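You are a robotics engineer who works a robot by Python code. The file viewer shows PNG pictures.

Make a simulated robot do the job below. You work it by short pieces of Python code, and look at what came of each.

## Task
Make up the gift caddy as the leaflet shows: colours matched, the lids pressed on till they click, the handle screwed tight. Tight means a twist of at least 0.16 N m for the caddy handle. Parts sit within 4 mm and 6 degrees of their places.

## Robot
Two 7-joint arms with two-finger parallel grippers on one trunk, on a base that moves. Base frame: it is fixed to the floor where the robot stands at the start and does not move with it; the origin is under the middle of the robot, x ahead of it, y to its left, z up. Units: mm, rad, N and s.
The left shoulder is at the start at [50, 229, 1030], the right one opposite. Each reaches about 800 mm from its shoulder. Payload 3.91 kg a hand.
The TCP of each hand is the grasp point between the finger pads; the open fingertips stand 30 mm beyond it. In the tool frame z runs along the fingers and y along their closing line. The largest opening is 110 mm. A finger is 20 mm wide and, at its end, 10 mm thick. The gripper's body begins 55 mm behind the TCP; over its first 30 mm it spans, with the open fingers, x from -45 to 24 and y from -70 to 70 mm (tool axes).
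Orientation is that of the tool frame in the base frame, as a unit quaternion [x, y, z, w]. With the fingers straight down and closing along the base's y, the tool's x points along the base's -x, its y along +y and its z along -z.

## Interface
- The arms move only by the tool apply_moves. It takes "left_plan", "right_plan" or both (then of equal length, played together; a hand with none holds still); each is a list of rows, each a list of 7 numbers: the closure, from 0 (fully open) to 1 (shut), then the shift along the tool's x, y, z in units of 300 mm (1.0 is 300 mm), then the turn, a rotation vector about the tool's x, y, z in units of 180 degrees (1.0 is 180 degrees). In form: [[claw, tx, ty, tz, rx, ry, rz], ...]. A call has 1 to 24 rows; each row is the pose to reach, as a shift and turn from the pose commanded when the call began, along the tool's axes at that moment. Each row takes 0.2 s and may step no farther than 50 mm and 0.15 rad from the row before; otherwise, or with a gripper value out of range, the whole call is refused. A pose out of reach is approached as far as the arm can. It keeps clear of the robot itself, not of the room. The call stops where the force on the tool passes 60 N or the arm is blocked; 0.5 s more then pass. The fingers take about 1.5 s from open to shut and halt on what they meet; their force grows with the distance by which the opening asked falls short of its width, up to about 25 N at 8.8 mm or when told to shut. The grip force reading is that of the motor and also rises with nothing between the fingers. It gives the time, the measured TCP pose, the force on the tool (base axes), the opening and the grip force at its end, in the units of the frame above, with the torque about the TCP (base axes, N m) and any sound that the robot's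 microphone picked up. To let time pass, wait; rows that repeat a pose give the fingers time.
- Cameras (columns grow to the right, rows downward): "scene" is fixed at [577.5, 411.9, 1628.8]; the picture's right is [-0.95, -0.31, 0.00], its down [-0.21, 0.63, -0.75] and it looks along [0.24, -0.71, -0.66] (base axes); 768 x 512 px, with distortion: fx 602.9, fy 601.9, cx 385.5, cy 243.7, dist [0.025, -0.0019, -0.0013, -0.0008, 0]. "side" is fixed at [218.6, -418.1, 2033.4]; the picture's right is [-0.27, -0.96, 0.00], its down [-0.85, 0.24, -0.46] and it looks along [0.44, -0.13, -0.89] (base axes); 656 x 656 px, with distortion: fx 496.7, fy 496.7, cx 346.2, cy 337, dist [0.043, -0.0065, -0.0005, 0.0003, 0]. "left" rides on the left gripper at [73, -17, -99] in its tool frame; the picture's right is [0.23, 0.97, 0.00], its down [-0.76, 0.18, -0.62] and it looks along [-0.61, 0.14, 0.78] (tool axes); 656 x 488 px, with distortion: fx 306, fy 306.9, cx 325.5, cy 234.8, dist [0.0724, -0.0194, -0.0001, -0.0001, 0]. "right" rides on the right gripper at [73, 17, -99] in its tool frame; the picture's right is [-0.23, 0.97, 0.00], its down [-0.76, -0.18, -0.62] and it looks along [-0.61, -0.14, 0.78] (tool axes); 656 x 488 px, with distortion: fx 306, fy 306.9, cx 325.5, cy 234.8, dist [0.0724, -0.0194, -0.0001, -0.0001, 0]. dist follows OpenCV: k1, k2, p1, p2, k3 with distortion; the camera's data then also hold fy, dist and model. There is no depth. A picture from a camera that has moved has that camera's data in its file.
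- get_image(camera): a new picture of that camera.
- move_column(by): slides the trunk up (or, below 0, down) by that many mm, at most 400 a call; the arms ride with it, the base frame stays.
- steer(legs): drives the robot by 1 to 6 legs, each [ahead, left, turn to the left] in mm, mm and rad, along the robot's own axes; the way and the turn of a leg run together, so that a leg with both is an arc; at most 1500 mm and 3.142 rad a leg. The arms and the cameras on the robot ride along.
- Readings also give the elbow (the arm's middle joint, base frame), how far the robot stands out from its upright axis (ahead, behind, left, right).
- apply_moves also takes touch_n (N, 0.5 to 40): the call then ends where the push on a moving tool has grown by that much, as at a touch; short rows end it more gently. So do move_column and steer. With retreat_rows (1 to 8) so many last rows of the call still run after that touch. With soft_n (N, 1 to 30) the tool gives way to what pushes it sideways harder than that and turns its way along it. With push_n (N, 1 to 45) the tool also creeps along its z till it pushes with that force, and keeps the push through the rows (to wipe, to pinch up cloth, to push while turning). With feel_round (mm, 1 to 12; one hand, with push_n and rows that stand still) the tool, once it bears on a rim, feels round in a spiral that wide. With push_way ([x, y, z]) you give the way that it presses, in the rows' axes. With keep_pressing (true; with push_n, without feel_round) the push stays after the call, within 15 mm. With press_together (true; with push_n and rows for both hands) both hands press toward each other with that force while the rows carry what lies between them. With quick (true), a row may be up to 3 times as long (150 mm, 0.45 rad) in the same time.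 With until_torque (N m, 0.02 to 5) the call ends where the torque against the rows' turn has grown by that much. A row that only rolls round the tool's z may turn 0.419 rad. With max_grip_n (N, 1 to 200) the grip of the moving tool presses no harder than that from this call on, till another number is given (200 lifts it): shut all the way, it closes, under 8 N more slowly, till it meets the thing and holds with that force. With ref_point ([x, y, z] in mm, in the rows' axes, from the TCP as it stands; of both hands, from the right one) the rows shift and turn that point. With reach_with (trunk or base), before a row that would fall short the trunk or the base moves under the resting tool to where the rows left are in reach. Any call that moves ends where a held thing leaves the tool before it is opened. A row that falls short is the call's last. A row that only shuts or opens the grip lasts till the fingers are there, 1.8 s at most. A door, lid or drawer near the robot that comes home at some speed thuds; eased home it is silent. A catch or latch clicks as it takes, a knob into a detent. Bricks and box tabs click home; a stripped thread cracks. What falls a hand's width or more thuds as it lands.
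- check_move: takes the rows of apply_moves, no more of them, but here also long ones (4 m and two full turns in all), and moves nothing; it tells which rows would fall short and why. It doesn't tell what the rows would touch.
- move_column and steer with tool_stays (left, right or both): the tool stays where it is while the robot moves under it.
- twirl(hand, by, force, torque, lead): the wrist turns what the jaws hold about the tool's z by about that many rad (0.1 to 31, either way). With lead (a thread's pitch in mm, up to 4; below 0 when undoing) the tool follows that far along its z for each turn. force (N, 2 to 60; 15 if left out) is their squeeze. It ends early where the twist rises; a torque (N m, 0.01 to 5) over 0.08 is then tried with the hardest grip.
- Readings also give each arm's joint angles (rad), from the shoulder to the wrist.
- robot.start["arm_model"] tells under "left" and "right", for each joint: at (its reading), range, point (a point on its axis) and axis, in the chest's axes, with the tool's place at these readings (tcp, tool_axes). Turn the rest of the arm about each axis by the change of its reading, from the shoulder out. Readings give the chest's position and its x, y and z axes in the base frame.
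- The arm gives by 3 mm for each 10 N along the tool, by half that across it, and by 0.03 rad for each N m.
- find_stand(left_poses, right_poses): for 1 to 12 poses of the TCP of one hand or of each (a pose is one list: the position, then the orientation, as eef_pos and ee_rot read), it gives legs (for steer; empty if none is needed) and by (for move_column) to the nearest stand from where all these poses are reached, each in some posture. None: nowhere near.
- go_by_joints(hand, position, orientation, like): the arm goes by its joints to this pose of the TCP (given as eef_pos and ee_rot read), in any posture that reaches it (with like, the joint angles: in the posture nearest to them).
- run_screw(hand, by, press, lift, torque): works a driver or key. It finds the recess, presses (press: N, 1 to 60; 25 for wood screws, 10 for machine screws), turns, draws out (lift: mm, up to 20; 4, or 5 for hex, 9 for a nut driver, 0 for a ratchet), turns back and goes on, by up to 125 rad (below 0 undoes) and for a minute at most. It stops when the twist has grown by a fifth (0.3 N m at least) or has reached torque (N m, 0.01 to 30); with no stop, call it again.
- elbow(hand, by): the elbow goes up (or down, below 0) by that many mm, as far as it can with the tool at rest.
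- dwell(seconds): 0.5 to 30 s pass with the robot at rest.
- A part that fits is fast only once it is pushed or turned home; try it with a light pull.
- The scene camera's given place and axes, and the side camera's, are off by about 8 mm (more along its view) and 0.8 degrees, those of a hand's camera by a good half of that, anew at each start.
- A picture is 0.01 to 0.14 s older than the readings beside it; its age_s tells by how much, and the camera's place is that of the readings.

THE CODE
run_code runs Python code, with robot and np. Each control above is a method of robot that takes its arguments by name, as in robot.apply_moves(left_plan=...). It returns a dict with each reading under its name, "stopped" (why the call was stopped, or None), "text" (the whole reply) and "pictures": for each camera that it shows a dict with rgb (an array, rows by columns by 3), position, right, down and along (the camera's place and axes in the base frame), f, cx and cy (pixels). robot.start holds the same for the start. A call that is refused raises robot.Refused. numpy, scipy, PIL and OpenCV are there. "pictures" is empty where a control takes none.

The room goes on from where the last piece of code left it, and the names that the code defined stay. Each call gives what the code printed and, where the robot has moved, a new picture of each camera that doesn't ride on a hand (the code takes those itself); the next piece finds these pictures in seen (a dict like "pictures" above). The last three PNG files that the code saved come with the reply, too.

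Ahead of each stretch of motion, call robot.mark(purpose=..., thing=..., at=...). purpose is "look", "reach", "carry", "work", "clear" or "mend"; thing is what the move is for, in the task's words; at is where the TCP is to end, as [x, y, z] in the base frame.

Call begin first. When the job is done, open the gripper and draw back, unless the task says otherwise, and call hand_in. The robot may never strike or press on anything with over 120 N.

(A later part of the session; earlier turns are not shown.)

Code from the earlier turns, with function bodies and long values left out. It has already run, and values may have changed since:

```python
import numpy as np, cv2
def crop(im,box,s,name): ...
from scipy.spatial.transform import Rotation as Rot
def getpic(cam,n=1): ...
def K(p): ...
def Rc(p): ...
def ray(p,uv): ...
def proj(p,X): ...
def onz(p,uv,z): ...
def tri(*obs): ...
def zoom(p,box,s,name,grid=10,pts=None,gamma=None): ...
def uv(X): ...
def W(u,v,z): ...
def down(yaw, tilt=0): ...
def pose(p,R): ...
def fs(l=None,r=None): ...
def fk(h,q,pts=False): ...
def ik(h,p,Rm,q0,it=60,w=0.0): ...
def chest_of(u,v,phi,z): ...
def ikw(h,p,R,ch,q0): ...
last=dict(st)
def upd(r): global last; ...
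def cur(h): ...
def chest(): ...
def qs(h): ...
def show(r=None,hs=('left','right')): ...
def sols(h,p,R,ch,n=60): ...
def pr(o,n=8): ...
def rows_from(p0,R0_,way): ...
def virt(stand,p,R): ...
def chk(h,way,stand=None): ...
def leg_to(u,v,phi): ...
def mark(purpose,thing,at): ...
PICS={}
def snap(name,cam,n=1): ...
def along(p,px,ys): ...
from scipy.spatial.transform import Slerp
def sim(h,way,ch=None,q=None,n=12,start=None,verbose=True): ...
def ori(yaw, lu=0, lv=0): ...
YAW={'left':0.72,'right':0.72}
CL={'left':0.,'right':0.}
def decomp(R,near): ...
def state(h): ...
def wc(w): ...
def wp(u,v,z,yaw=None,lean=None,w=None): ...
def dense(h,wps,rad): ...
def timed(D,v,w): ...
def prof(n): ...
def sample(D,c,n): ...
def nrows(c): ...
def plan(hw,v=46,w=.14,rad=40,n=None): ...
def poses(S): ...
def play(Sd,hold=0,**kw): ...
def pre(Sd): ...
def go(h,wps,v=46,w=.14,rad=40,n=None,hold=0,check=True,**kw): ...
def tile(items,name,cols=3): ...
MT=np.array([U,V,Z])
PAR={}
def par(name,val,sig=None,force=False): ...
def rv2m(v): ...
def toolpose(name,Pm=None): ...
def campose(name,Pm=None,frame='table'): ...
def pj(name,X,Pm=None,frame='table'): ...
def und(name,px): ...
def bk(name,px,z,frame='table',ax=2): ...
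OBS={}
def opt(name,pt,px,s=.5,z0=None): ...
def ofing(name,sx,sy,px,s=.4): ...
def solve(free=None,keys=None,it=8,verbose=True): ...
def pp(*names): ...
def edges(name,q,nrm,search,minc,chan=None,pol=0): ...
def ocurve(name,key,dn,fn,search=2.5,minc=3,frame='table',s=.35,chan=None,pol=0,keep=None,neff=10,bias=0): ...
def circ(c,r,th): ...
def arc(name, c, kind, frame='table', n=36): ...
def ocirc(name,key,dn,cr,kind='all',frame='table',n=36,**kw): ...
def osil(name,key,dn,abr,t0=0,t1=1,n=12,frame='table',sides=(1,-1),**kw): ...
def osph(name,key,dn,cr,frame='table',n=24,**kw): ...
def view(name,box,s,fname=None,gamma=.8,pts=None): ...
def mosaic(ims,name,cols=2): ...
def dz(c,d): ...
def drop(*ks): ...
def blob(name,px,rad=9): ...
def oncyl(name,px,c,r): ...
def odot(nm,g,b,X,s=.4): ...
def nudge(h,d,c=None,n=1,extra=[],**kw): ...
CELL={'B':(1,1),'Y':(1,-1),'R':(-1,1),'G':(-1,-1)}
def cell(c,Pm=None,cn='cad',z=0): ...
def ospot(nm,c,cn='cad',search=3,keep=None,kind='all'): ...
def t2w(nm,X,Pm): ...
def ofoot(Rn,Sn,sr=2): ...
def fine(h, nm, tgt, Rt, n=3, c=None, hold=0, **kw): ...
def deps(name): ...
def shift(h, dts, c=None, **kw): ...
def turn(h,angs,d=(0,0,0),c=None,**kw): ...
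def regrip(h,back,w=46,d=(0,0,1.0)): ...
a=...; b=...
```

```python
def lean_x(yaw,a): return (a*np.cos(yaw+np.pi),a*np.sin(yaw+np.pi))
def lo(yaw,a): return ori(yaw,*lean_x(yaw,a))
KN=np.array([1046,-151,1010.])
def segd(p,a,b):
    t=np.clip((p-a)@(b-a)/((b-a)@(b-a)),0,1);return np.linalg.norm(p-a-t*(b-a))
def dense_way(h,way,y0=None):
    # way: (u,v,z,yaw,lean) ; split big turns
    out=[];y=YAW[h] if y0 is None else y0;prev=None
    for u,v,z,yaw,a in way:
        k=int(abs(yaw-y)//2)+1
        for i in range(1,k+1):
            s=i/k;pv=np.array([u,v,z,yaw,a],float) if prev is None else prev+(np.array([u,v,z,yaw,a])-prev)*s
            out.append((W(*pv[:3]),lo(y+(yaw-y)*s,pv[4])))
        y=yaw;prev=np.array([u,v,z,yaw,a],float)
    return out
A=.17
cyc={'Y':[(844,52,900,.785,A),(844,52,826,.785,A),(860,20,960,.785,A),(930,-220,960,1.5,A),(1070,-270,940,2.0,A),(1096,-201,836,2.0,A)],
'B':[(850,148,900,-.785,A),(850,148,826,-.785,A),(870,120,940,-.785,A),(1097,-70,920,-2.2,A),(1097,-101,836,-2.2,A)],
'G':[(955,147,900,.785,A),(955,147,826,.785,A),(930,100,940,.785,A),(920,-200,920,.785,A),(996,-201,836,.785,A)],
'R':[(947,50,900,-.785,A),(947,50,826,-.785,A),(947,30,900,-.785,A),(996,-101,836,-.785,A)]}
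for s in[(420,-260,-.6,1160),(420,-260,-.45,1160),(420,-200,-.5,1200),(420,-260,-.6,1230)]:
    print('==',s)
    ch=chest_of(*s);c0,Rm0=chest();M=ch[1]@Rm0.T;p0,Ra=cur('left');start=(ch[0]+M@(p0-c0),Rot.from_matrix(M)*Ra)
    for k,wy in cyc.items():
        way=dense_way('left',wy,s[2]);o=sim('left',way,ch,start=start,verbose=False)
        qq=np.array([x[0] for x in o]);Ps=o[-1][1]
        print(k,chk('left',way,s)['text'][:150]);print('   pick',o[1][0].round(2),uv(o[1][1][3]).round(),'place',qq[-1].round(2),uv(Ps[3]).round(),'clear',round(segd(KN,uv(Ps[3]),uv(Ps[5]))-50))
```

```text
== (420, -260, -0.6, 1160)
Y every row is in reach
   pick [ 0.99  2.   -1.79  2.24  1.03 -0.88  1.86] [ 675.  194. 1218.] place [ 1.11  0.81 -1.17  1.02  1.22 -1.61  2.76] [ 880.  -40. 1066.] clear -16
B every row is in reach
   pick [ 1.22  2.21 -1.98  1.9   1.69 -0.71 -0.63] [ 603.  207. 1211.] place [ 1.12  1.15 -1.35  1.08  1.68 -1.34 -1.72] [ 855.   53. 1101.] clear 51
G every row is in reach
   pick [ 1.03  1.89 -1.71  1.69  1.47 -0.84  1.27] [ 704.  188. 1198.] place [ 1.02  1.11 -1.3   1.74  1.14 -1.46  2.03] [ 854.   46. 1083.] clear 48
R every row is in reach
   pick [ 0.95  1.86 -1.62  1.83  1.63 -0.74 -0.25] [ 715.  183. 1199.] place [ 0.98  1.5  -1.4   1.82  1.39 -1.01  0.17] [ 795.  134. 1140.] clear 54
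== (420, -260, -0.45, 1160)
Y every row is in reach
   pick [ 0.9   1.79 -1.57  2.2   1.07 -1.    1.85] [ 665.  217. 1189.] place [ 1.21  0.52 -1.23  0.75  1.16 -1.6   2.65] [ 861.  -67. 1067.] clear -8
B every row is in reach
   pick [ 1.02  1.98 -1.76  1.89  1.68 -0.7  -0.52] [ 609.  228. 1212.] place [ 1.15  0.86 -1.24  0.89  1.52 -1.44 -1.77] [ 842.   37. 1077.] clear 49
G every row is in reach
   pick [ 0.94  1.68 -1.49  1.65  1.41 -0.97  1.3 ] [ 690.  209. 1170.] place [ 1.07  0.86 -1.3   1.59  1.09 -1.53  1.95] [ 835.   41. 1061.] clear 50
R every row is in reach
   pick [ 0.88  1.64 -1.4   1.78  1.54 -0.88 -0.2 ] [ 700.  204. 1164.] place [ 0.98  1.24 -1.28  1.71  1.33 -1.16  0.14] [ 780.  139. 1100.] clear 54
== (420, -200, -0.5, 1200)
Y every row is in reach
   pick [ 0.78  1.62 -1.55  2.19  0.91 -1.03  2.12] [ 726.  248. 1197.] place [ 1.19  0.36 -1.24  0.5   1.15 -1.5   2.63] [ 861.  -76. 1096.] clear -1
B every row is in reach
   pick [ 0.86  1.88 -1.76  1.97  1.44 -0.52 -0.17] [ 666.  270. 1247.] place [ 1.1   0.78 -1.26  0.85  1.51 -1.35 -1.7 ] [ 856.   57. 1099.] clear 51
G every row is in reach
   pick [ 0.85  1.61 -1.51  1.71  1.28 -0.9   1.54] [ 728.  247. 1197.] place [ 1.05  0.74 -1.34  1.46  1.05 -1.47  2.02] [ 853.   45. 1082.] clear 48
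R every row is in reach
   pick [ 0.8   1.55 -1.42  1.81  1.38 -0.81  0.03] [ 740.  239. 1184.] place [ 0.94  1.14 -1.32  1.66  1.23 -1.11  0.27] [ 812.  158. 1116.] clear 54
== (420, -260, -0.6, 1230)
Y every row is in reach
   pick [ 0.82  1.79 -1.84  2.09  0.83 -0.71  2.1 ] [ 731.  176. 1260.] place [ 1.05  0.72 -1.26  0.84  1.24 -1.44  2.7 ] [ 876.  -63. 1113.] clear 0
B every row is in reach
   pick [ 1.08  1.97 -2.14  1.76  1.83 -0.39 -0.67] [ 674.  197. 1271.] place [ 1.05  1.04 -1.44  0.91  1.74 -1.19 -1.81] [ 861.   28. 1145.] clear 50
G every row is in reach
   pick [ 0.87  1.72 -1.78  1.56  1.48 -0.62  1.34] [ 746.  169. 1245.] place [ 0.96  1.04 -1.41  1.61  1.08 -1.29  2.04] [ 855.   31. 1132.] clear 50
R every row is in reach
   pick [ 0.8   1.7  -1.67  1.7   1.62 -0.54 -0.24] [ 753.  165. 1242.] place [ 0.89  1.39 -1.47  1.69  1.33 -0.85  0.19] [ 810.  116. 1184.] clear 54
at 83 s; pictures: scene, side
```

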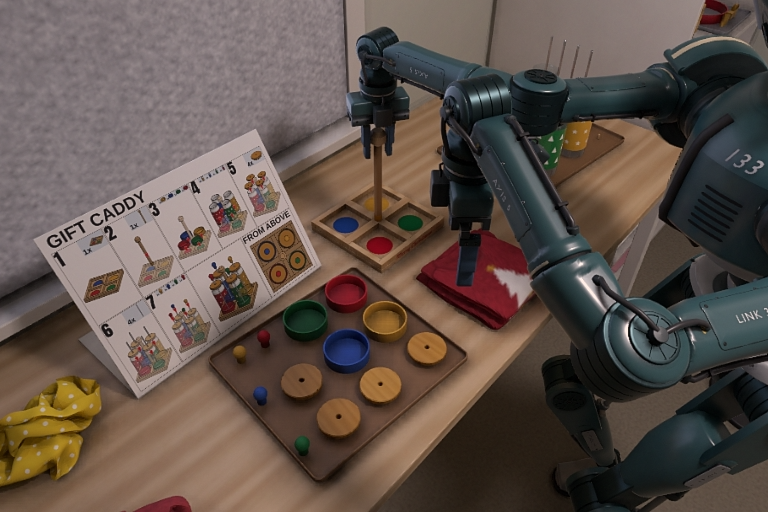

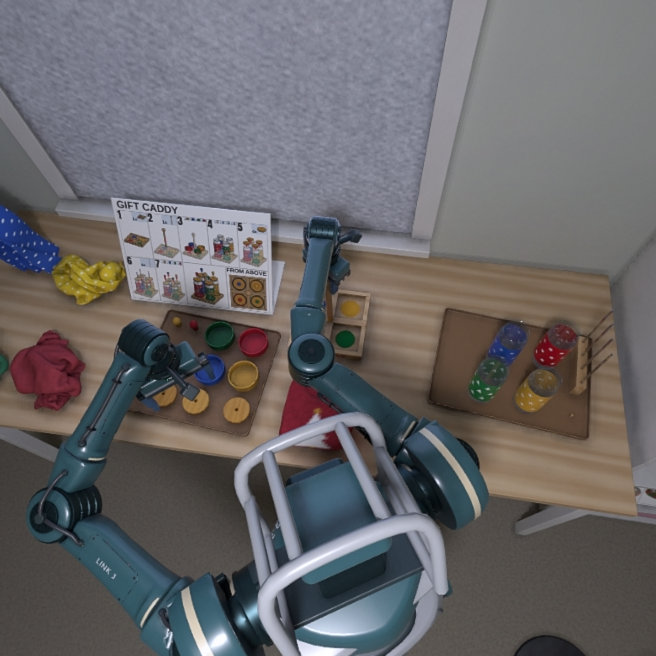

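```python
AY=.3
cyc['Y']=[(844,52,900,.785,AY),(844,52,826,.785,AY),(860,20,960,.785,AY),(930,-220,960,1.5,AY),(1070,-270,940,1.85,AY),(1096,-201,836,1.85,AY)]
for s in[(420,-330,-.6,1160),(420,-330,-.6,1220),(420,-400,-.6,1220),(425,-370,-.5,1210)]:
    print('==',s)
    ch=chest_of(*s);c0,Rm0=chest();M=ch[1]@Rm0.T;p0,Ra=cur('left');start=(ch[0]+M@(p0-c0),Rot.from_matrix(M)*Ra)
    for k,wy in cyc.items():
        way=dense_way('left',wy,s[2]);o=sim('left',way,ch,start=start,verbose=False)
        qq=np.array([x[0] for x in o]);Ps=o[-1][1]
        print(k,chk('left',way,s)['text'][:150]);print('   pick',o[1][0].round(2),uv(o[1][1][3]).round(),'place',qq[-1].round(2),uv(Ps[3]).round(),'clear',round(segd(KN,uv(Ps[3]),uv(Ps[5]))-50))
```

```text
== (420, -330, -0.6, 1160)
Y every row is in reach
   pick [ 1.15  2.15 -1.97  2.17  0.89 -0.83  1.75] [ 625.  134. 1216.] place [ 1.1   0.92 -1.23  1.06  1.18 -1.65  2.57] [ 875.  -78. 1074.] clear 3
B every row is in reach
   pick [ 1.38  2.26 -2.03  1.67  1.82 -0.84 -0.93] [ 583.  140. 1186.] place [ 1.16  1.25 -1.47  1.03  1.78 -1.3  -1.89] [ 842.    8. 1115.] clear 47
G every row is in reach
   pick [ 1.13  1.92 -1.84  1.5   1.64 -0.81  0.98] [ 691.  123. 1193.] place [ 0.99  1.31 -1.33  1.8   1.18 -1.35  1.93] [ 828.   25. 1109.] clear 52
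R every row is in reach
   pick [ 1.07  1.92 -1.76  1.68  1.82 -0.75 -0.58] [ 693.  121. 1199.] place [ 1.02  1.64 -1.51  1.77  1.52 -0.92 -0.04] [ 765.   88. 1162.] clear 54
== (420, -330, -0.6, 1220)
Y every row is in reach
   pick [ 1.02  1.94 -2.08  2.05  0.68 -0.68  2.05] [ 687.  123. 1261.] place [ 1.06  0.84 -1.33  0.91  1.22 -1.49  2.54] [ 875.  -98. 1116.] clear 17
B every row is in reach
   pick [ 1.36  2.1  -2.25  1.55  1.97 -0.62 -1.02] [ 629.  139. 1237.] place [ 1.11  1.15 -1.6   0.88  1.9  -1.17 -1.98] [ 852.  -15. 1155.] clear 46
G every row is in reach
   pick [ 1.    1.77 -1.94  1.38  1.76 -0.6   0.96] [ 732.  107. 1237.] place [ 0.94  1.23 -1.43  1.7   1.12 -1.21  1.96] [ 834.   10. 1151.] clear 52
R every row is in reach
   pick [ 0.95  1.78 -1.85  1.56  1.93 -0.55 -0.64] [ 731.  107. 1241.] place [ 0.94  1.54 -1.58  1.67  1.48 -0.77 -0.03] [ 785.   73. 1202.] clear 54
== (420, -400, -0.6, 1220)
Y every row is in reach
   pick [ 1.18  2.05 -2.2   1.88  0.87 -0.55  1.7 ] [ 647.   64. 1259.] place [ 1.04  1.   -1.38  0.96  1.28 -1.42  2.46] [ 865. -125. 1129.] clear 27
B every row is in reach
   pick [ 1.59  2.13 -2.33  1.26  2.05 -0.81 -1.29] [ 617.   70. 1203.] place [ 1.15  1.18 -1.77  0.72  2.09 -1.17 -2.21] [ 849.  -77. 1161.] clear 37
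G every row is in reach
   pick [ 1.2   1.74 -2.2   1.11  2.12 -0.61  0.54] [ 734.   36. 1222.] place [ 0.92  1.4  -1.48  1.71  1.18 -1.08  1.84] [ 810.  -24. 1177.] clear 54
R every row is in reach
   pick [ 1.15  1.8  -2.07  1.35  2.19 -0.62 -1.01] [ 721.   43. 1232.] place [ 1.01  1.63 -1.72  1.57  1.68 -0.7  -0.31] [ 765.   18. 1217.] clear 54
== (425, -370, -0.5, 1210)
Y every row is in reach
   pick [ 0.99  1.91 -1.96  1.99  0.81 -0.67  1.85] [ 654.  105. 1251.] place [ 1.09  0.78 -1.31  0.87  1.17 -1.52  2.46] [ 860. -115. 1106.] clear 20
B every row is in reach
   pick [ 1.32  1.98 -2.18  1.45  2.07 -0.68 -1.13] [ 623.  114. 1226.] place [ 1.12  1.05 -1.51  0.76  1.82 -1.26 -2.06] [ 839.  -41. 1136.] clear 41
G every row is in reach
   pick [ 0.95  1.69 -1.8   1.27  1.8  -0.68  0.83] [ 713.   87. 1216.] place [ 0.94  1.2  -1.38  1.68  1.12 -1.25  1.85] [ 809.    2. 1136.] clear 53
R every row is in reach
   pick [ 0.91  1.71 -1.72  1.48  1.95 -0.65 -0.74] [ 709.   89. 1222.] place [ 0.94  1.49 -1.5   1.61  1.52 -0.84 -0.16] [ 759.   59. 1184.] clear 54
at 83 s; pictures: scene, side
```

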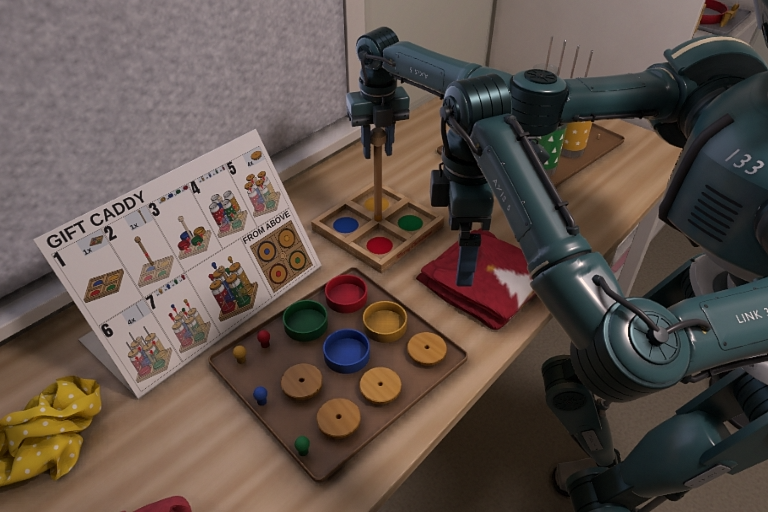

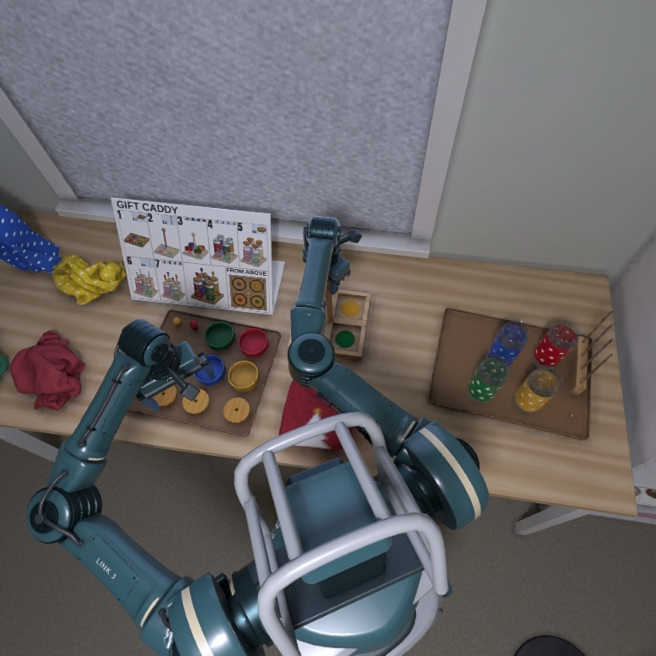

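```python
CMD={}
def cmd(h): return CMD.get(h) or cur(h)
def am(plans,**kw):
    pred={}
    for h,rows in plans.items():
        p0,Ra=cmd(h);x=np.array(rows[-1]);pred[h]=(p0+Ra.apply(x[1:4]*300),Ra*Rot.from_rotvec(x[4:7]*np.pi))
    r=upd(robot.apply_moves(**{h+'_plan':rows for h,rows in plans.items()},**kw))
    for h in plans:
        CL[h]=plans[h][-1][0];p,R=cur(h)
        if r['stopped'] or 'push_n' in kw or 'soft_n' in kw or np.linalg.norm(pred[h][0]-p)>5: CMD.pop(h,None)
        else: CMD[h]=(.7*pred[h][0]+.3*p,Slerp([0,1],Rot.concatenate([pred[h][1],R]))(.3))
    return r
def state(h):
    p,R=cmd(h);y,lu,lv=decomp(R,YAW[h]);return np.r_[uv(p),y,lu,lv,CL[h]]
def play(Sd,hold=0,**kw):
    Sd={h:np.vstack([S]+[S[-1:]]*hold) for h,S in Sd.items()}
    n=len(next(iter(Sd.values())));k=-(-n//24);idx=np.array_split(np.arange(n),k)
    for ii in idx:
        r=am({h:rows_from(*cmd(h),poses(S[ii])) for h,S in Sd.items()},**kw)
        for h,S in Sd.items(): YAW[h]=S[ii[-1],3]
        if r['stopped']: break
    return r
def grip(h,w,**kw):
    c=1.0 if w==0 else wc(w);r=am({h:[[c,0,0,0,0,0,0]]},**kw);show(r,(h,));return r
def drive(u,v,phi):
    h0=last['robot x, y, heading'][2];r=upd(robot.steer(legs=[leg_to(u,v,phi)]));CMD.clear()
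    for h in YAW: YAW[h]+=last['robot x, y, heading'][2]-h0
    show(r);return r
def column(by):
    r=upd(robot.move_column(by=float(by)));CMD.clear();return r
SL=(415,-370,-.58,1220)
pl,Rl=virt(SL,W(835,50,1000),lo(.785,.3));sl=uv(pl);yl,lu,lv=decomp(Rl,2.1);print(sl,yl,lu,lv)
mark('clear','caddy handle',W(930,-380,1090))
r=grip('right',64)
Sd=plan({'right':[wp(1046,-151,1085,yaw=2.57),wp(930,-380,1090,yaw=2.0,lean=(0,0),w=100)],'left':[wp(540,230,1080),wp(*sl,yaw=yl,lean=(lu,lv),w=100)]},rad=25,v=44)
print(pre(Sd),len(Sd['left']));print(Sd['right'][:6].round(1))
```

```text
[102.4500274  213.61681553 939.30055971] 2.0878321923337086 0.1469054921183293 -0.26118840621971784
stopped: None
  > right joints allow a turn about the tool's z of: [2.269, -3.491]
right uvz [1046.5 -150.  1001.6] z [ 0.012 -0.003 -1.   ] x [ 0.842 -0.539  0.012] w 63.4 gf 0.0 F [-0.5  0.4  0.5] T [-0.03  0.03  0.  ] 
    q [1.656, -0.38, 1.627, 1.094, 1.489, 1.574, 0.579] elb [ 745. -174. 1184.]
base [ 401.4 -301. ] 0.722 chest z 1160.9 t 84.2
True 17
[[1046.5 -150.2 1011.3    2.6   -0.     0.     0.4]
 [1046.3 -150.4 1029.7    2.6   -0.     0.     0.4]
 [1046.2 -150.6 1051.3    2.6   -0.     0.     0.4]
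 [1045.1 -152.8 1072.6    2.6   -0.     0.     0.3]
 [1037.5 -167.7 1084.9    2.5   -0.     0.     0.3]
 [1027.8 -187.  1085.8    2.5   -0.     0.     0.3]]
at 84 s; pictures: scene, side
```

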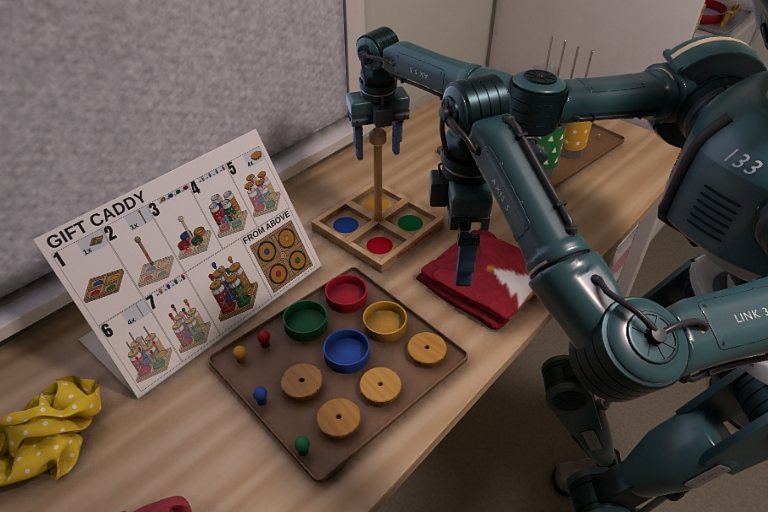

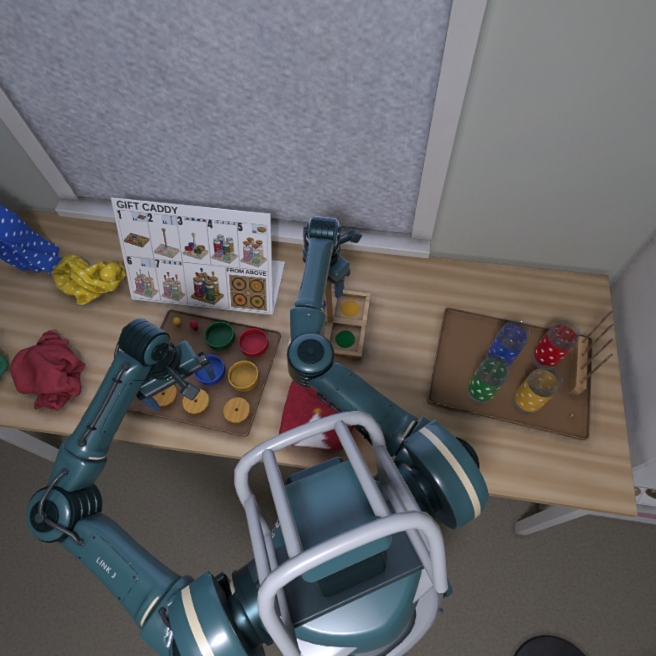

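```python
Sd=plan({'right':[wp(1046,-151,1085,yaw=2.57),wp(930,-380,1090,yaw=2.0,lean=(0,0),w=100)],'left':[wp(830,40,950,yaw=.785,lean=lean_x(.785,.3),w=100)]},rad=25,v=44)
ok=pre(Sd);print(ok,len(Sd['left']))
if ok:
    r=play(Sd);show(r)
    mark('reach','yellow cup',W(830,40,950))
    r=upd(robot.move_column(by=60,tool_stays='left'));CMD.clear();show(r)
    h0=last['robot x, y, heading'][2]
    r=upd(robot.steer(legs=[leg_to(*SL[:3])],tool_stays='left'));CMD.clear();YAW['right']+=last['robot x, y, heading'][2]-h0;show(r)
    a=snap('L2','left',2);deps('L2');zoom(a,(0,0,656,330),2,'a.png',grid=20)
```

```text
True 10
stopped: None
  > left joints allow a turn about the tool's z of: [4.189, -2.269]
  > right joints allow a turn about the tool's z of: [0.175, -4.189]
left uvz [829.9  41.8 947.6] z [ 0.213  0.204 -0.956] x [-0.678 -0.673 -0.295] w 99.9 gf 0.0 F [ 0.8  0.4 -0.1] T [-0.04 -0.03 -0.01] 
    q [1.484, 0.091, -1.545, 1.265, 1.197, -1.461, 1.248] elb [ 509.  114. 1137.]
right uvz [ 927.1 -380.4 1082.2] z [-0.005  0.004 -1.   ] x [ 0.405 -0.914 -0.006] w 99.8 gf 0.0 F [ 0.6 -0.8  0.1] T [0.01 0.02 0.01] 
    q [2.443, -0.323, 2.11, 1.997, 0.836, 1.152, 0.599] elb [ 685. -246. 1385.]
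base [ 401.4 -301. ] 0.722 chest z 1161.0 t 88.1
stopped: the arm was blocked (the scanner: something stands in the trunk's way); the commanded pose is now the measured one
  > stops so far: 1
  > stopped: the arm was blocked (the scanner: something stands in the trunk's way); the commanded pose is now the measured one
left uvz [829.4  40.2 947.7] z [ 0.212  0.205 -0.955] x [-0.679 -0.672 -0.295] w 99.9 gf 0.1 F [-0.   0.5  0. ] T [-0.01 -0.02 -0.01] 
    q [1.443, 0.087, -1.588, 1.25, 1.175, -1.403, 1.258] elb [ 511.  114. 1150.]
right uvz [ 927.  -378.1 1113.3] z [-0.005  0.004 -1.   ] x [ 0.407 -0.914 -0.006] w 99.8 gf 0.1 F [-0.2  0.1 -0.4] T [-0.05  0.01  0.03] 
    q [2.449, -0.319, 2.117, 1.997, 0.831, 1.147, 0.604] elb [ 683. -245. 1415.]
base [ 401.3 -301. ] 0.722 chest z 1190.9 t 90.6
stopped: None
  > stops so far: 1
left uvz [829.8  39.5 948.8] z [ 0.208  0.208 -0.956] x [-0.676 -0.676 -0.294] w 99.9 gf 0.1 F [-0.1  0.3 -0.6] T [ 0.01 -0.02  0.01] 
    q [1.328, 2.396, -1.74, 2.238, 1.192, -1.108, 1.332] elb [ 525.   93. 1242.]
right uvz [ 475.7 -901.6 1111.3] z [-0.001  0.006 -1.   ] x [-0.775 -0.632 -0.003] w 99.8 gf 0.1 F [-0.3 -0.   1. ] T [-0.02  0.    0.03] 
    q [2.52, -0.272, 2.196, 1.998, 0.75, 1.082, 0.67] elb [ 518. -635. 1432.]
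base [ 410.3 -367.7] -0.585 chest z 1192.5 t 102.1
at 102 s; pictures: scene, side, a.png
```

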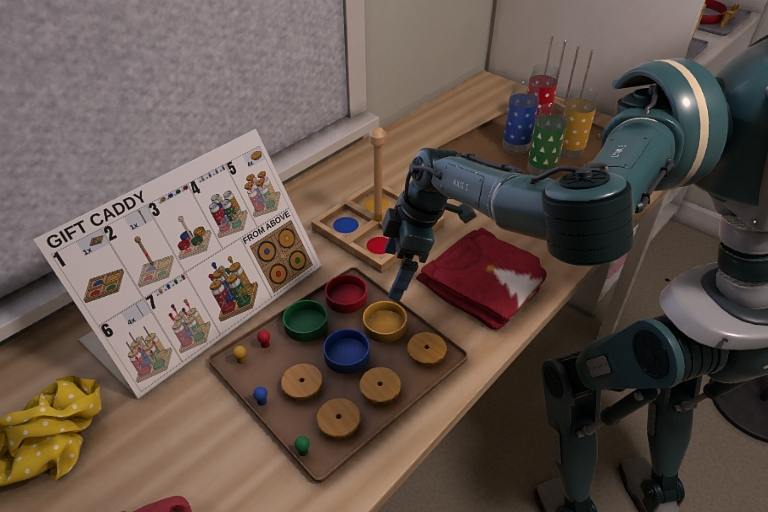

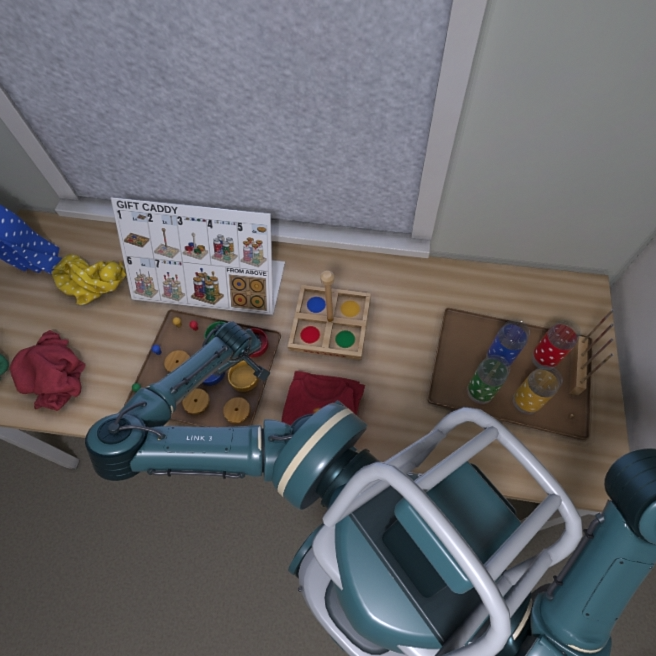

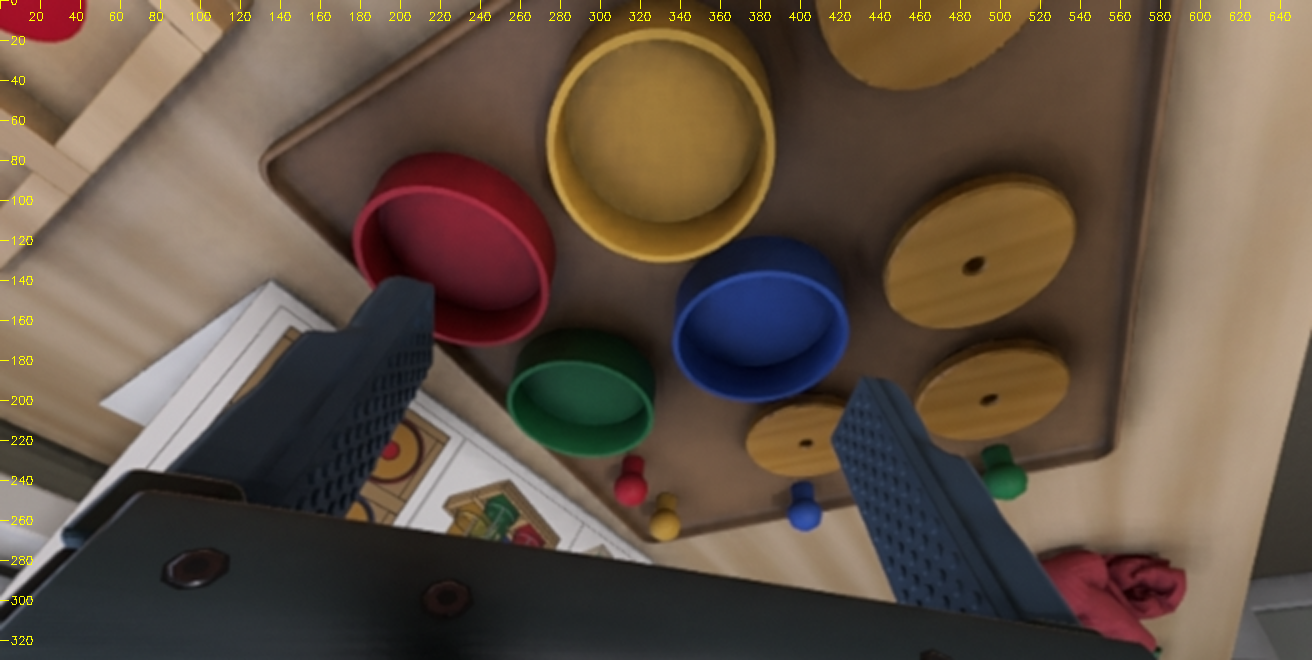

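```python
BO={'Y':'by','B':'bb','G':'bg','R':'br'}
par('bs',[38.7,36,806,25],[2,2,5,3])  # outer r, inner r, rim z, height
def nofing(nm,margin=4):
    w=PICS[nm]['width'];polys=[]
    for sy in(1,-1):
        X=[[x,sy*(w/2+y),z] for x in(-11,11) for y,z in((-.5,30),(10,30),(15,14),(17,-45),(-.5,-45))]
        polys.append(cv2.convexHull(pj(nm,X,None,'tool').astype(np.float32)))
    X=[[24,y,-55] for y in(-70,70)];a,b=pj(nm,X,None,'tool')
    def keep(q):
        ok=np.array([all(cv2.pointPolygonTest(p,(float(x),float(y)),True)<-margin for p in polys) for x,y in q])
        return ok&(q[:,1]<a[1]+(b[1]-a[1])*(q[:,0]-a[0])/(b[0]-a[0])-8)
    return keep
for k,px in dict(lid2=(486.8,132.5),lid3=(494.8,199.6),lid4=(403,221.3),tg=(502.8,239.6),tb=(402.3,256.2),ty=(332.3,261.7),tr=(315.2,243.7)).items(): opt('L2',k,px,.6)
for (sx,sy),px in zip([(1,-1),(-1,-1),(1,1),(-1,1)],[(216.7,142),(216.5,180.8),(431.2,188.2),(415.7,219.7)]): ofing('L2',sx,sy,px,.6)
solve()
for c,k in BO.items():
    drop(('S0',k),('D0',k));par('B'+c,PAR[k][:2])
def bc(c,Pm): return np.r_[Pm['B'+c],Pm['bs'][2]]
def oboot(nm,c,sr=2.5,full=True):
    kp=nofing(nm) if 'hand' in PICS[nm] else None
    ocirc(nm,'bo'+c,['B'+c,'bs'],lambda Pm:(bc(c,Pm),Pm['bs'][0]),(95,265),search=sr,minc=3,keep=kp,s=.35)
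    if full:
        ocirc(nm,'bi'+c,['B'+c,'bs'],lambda Pm:(bc(c,Pm),Pm['bs'][1]),(70,290),search=sr,minc=2,keep=kp,chan=(1,1,1),pol=POL,s=.4)
        ocirc(nm,'bn'+c,['B'+c,'bs'],lambda Pm:(bc(c,Pm),Pm['bs'][0]),(-70,70),search=sr,minc=2,keep=kp,chan=(1,1,1),pol=-POL,s=.4)
q=pj('L2',circ(bc('Y',PAR),38,np.array([0,.1])));t=q[1]-q[0];POL=np.sign(np.array([t[1],-t[0]])@(q[0]-pj('L2',bc('Y',PAR))));print(POL)
for it in range(3):
    for c in 'YBGR':
        oboot('L2',c,4 if it==0 else 2);oboot('L1',c,2.5 if it==0 else 1.5,False);oboot('S0',c,2 if it==0 else 1.2,False)
    ospot('L2','R')
    solve()
pp('bs','BY','BB','BG','BR','cam_left','pose_L2','pose_L1','lid2','lid3','lid4','tg','tb','ty','tr','cad')
view('L2',(160,0,440,240),5,'a.png')
a=snap('R16','right');zoom(a,(0,0,656,488),1.5,'b.png',grid=0)
```

```text
rms 0.56 worst [(('R5', 'f0'), np.float64(2.7)), (('R2', 'knob'), np.float64(2.0)), (('R5', 'k0'), np.float64(1.9)), (('R2', 'k1'), np.float64(1.7)), (('R3', 'k0'), np.float64(1.6)), (('R10', 'k0'), np.float64(1.6))]
-1.0
rms 0.87 worst [(('L1', 'boR'), np.float64(5.7)), (('L2', 'boR'), np.float64(4.6)), (('L1', 'boY'), np.float64(3.6)), (('L1', 'boB'), np.float64(3.2)), (('L2', 'boG'), np.float64(3.0)), (('L2', 'boB'), np.float64(2.9))]
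rms 0.74 worst [(('L2', 'boR'), np.float64(3.2)), (('L2', 'boB'), np.float64(2.9)), (('R5', 'f0'), np.float64(2.7)), (('L1', 'boB'), np.float64(2.5)), (('L2', 'boG'), np.float64(2.5)), (('L1', 'boG'), np.float64(2.4))]
rms 0.75 worst [(('L2', 'boR'), np.float64(3.2)), (('R5', 'f0'), np.float64(2.7)), (('L2', 'boB'), np.float64(2.6)), (('L1', 'boG'), np.float64(2.5)), (('L2', 'boG'), np.float64(2.5)), (('L1', 'boB'), np.float64(2.3))]
bs [ 40.11  37.46 806.33  25.  ] +- [0.07 0.08 0.67 3.  ]
BY [846.45  53.62] +- [0.35 0.31]
BB [851.04 148.68] +- [0.39 0.4 ]
BG [956.68 148.08] +- [0.42 0.4 ]
BR [948.81  50.25] +- [0.39 0.3 ]
cam_left [-0.57  2.36 -0.65  0.05 -4.42 -7.58] +- [0.24 0.32 0.45 1.37 1.36 0.91]
pose_L2 [ 0.92 -1.02 -1.67 -1.74 -0.72  0.6 ] +- [0.37 0.34 0.39 0.89 0.94 0.86]
pose_L1 [-0.72 -0.43  0.41  1.22  0.51 -1.13] +- [0.44 0.48 0.47 0.87 0.89 0.76]
lid2 [759.69 160.64 798.72] +- [0.54 0.58 0.99]
lid3 [767.18 250.17 799.42] +- [0.59 0.66 0.97]
lid4 [861.62 241.84 799.37] +- [0.64 0.66 1.01]
tg [771.91 322.01 806.03] +- [0.63 0.72 1.  ]
tb [888.23 307.06 806.61] +- [0.69 0.72 1.06]
ty [980.4  276.58 804.95] +- [0.82 0.75 1.1 ]
tr [976.05 227.23 805.23] +- [0.77 0.66 1.06]
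cad [1046.03 -150.73  791.29   -6.77] +- [0.22 0.21 0.58 0.82]
at 102 s; pictures: a.png, b.png
```

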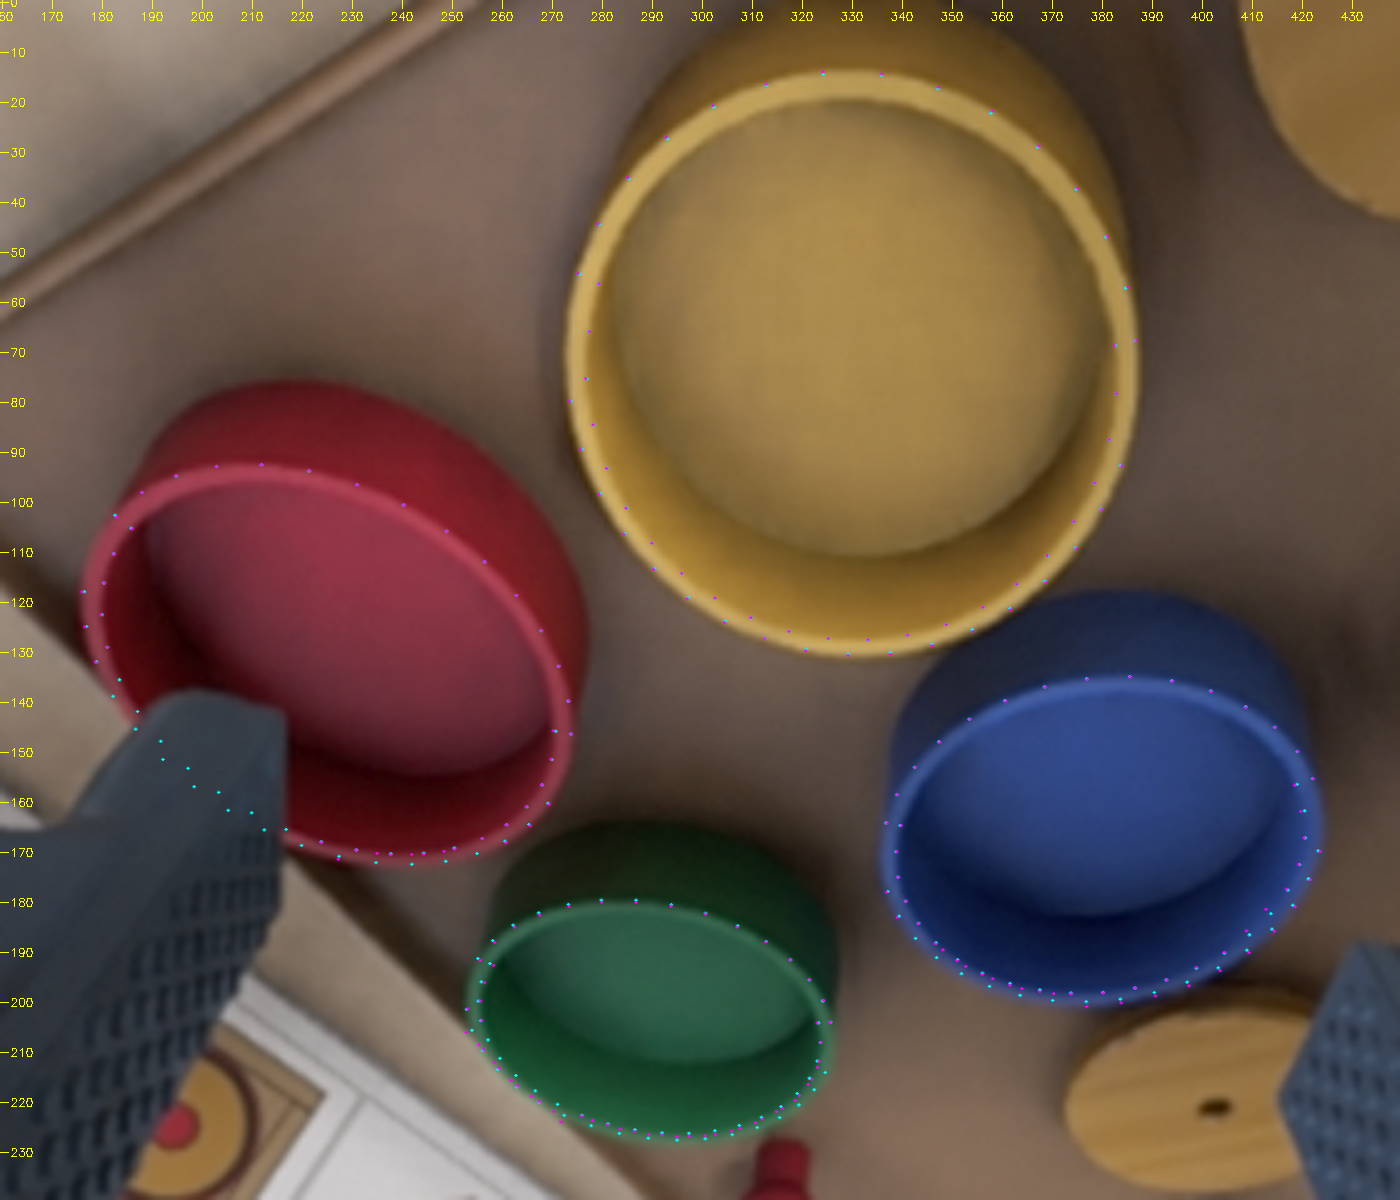

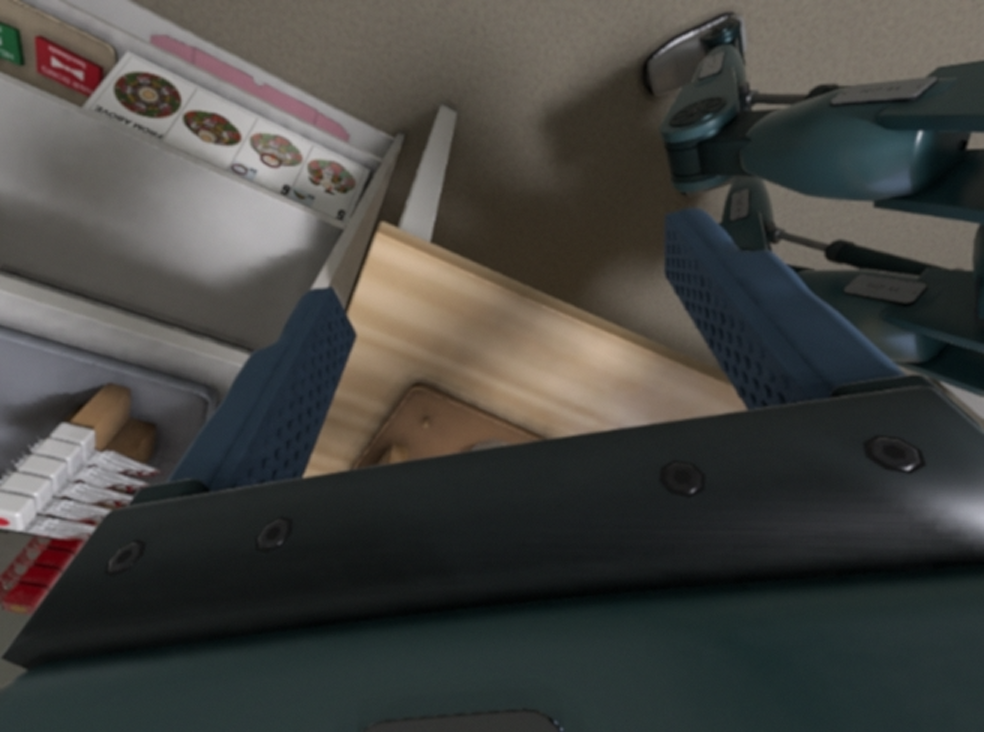

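```python
def ocell(nm,c,cn='cad',sr=1.8,keep=None,t=(.12,.88),s=.45):
    sa,sb=CELL[c];k=0
    for ax in(0,1):
        for i in(0,1):
            ts=np.linspace(*t,9)
            def fn(Pm,ax=ax,i=i):
                a0,a1=Pm['cw'][:2];al=a0+(a1-a0)*ts;fx=np.full(len(ts),Pm['cw'][i]);xy=np.c_[fx,al] if ax==0 else np.c_[al,fx]
                xy=xy*[sa,sb];a=Pm[cn][3]/1000
                return Pm[cn][:3]+np.c_[np.cos(a)*xy[:,0]-np.sin(a)*xy[:,1],np.sin(a)*xy[:,0]+np.cos(a)*xy[:,1],np.full(len(ts),Pm['cw'][3])]
            k+=ocurve(nm,'w%s%d%d'%(c,ax,i),[cn,'cw'],fn,search=sr,minc=3,keep=keep,s=s)
    return k
for k in[k for k in OBS if len(k)>1 and k[1]=='cw']:
    if k[2] not in[(381,264.6),(310.6,221.4),(443.8,217)]: drop(k)
for it in range(2):
    for nm,cs_ in(('R11','YR'),('R12','YR'),('R13','YR'),('R14','BG'),('R6','GB'),('R9','YR')):
        for c in cs_: ocell(nm,c,keep=lambda q:(np.abs(q[:,0]-329)>18)&(q[:,1]<150),sr=2.5 if it==0 else 1.5)
    solve()
pp('cw','cs','cad')
view('R14',(185,0,480,170),5,'a.png')
```

```text
rms 0.71 worst [(('L2', 'boR'), np.float64(3.2)), (('R5', 'f0'), np.float64(2.7)), (('L2', 'boB'), np.float64(2.6)), (('L1', 'boG'), np.float64(2.5)), (('L2', 'boG'), np.float64(2.5)), (('L1', 'boB'), np.float64(2.3))]
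rms 0.71 worst [(('L2', 'boR'), np.float64(3.2)), (('R5', 'f0'), np.float64(2.7)), (('L2', 'boB'), np.float64(2.6)), (('L1', 'boG'), np.float64(2.5)), (('L2', 'boG'), np.float64(2.5)), (('L1', 'boB'), np.float64(2.3))]
cw [  9.1   90.77 102.43  13.07] +- [0.03 0.12 0.49 0.15]
cs [49.94 27.43] +- [0.06 0.05]
cad [1046.01 -150.7   791.32   -6.62] +- [0.22 0.21 0.58 0.82]
at 102 s; pictures: a.png
```

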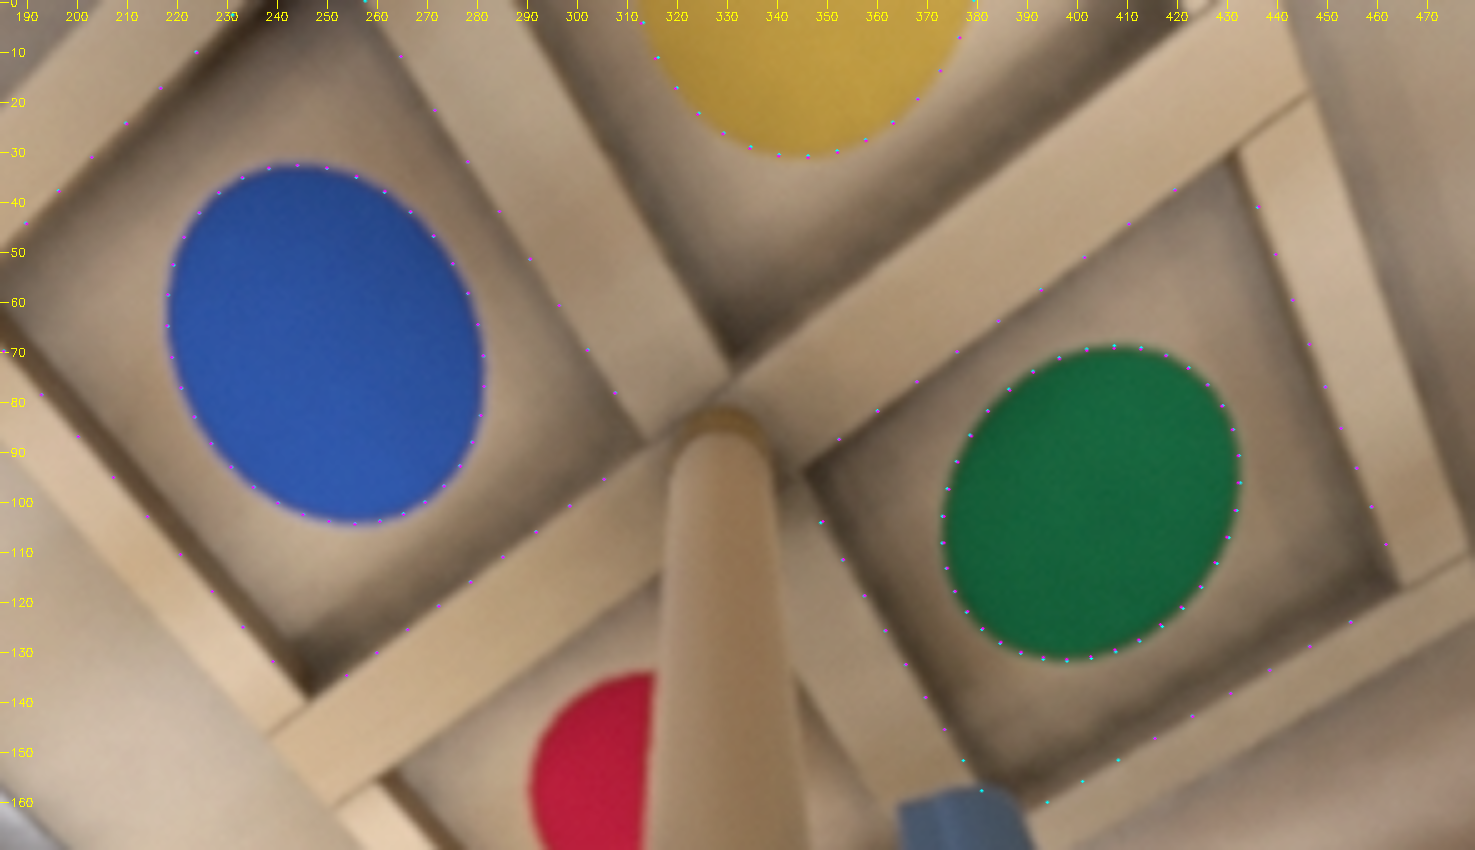

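```python
def tcp_for(G,yaw,a,off=(0,0,30)): return np.array(G,float)-MT@lo(yaw,a).as_matrix()@np.array(off,float)
G=np.r_[PAR['BY'],PAR['bs'][2]-8];tg_=tcp_for(G,.785,.3);print(tg_)
mark('reach','yellow cup',W(*tg_))
r=go('left',[wp(tg_[0]-2,tg_[1]-2,tg_[2]+35),wp(*tg_,yaw=.785,lean=lean_x(.785,.3),w=94)],v=35,rad=20)
a=snap('L3','left',2);deps('L3')
for it in range(3):
    for c in 'YBGR': oboot('L3',c,4 if it==0 else 2)
    solve(verbose=it==2)
pp('bs','BY','cam_left','pose_L3');t,Rm=toolpose('L3');print('rim centre in tool',Rm.T@(bc('Y',PAR)-t),'G in tool',Rm.T@(dz(bc('Y',PAR),-8)-t))
view('L3',(100,40,560,300),3,'a.png')
```

```text
[840.1454195   47.35352194 827.06423103]
rows 5
stopped: None
  > left joints allow a turn about the tool's z of: [6.283, -1.92]
  > stops so far: 1
left uvz [839.5  47.1 827.5] z [ 0.204  0.206 -0.957] x [-0.676 -0.678 -0.29 ] w 94.5 gf 0.1 F [-0.6 -0.4  0.6] T [ 0.01  0.01 -0.02] 
    q [1.438, 2.173, -2.176, 2.026, 0.904, -0.857, 1.541] elb [ 589.  104. 1197.]
base [ 410.3 -367.7] -0.585 chest z 1188.5 t 103.5
    state [839.949  47.292 827.195   0.786  -0.211  -0.211   0.145]
rms 0.71 worst [(('L2', 'boR'), np.float64(3.2)), (('R5', 'f0'), np.float64(2.7)), (('L1', 'boG'), np.float64(2.6)), (('L2', 'boB'), np.float64(2.6)), (('L2', 'boG'), np.float64(2.6)), (('L1', 'boB'), np.float64(2.4))]
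bs [ 40.13  37.39 807.07  25.  ] +- [0.06 0.07 0.59 3.  ]
BY [845.87  53.7 ] +- [0.31 0.29]
cam_left [-0.53  2.4  -0.58 -0.4  -4.09 -7.67] +- [0.23 0.3  0.43 1.2  1.27 0.85]
pose_L3 [ 1.34 -0.41 -1.1  -0.73 -0.14 -0.26] +- [0.32 0.3  0.37 0.99 0.99 1.02]
rim centre in tool [-3.06368164  1.51857704 21.02313394] G in tool [-0.73561754  1.51321204 28.67689699]
at 103 s; pictures: scene, side, a.png
```

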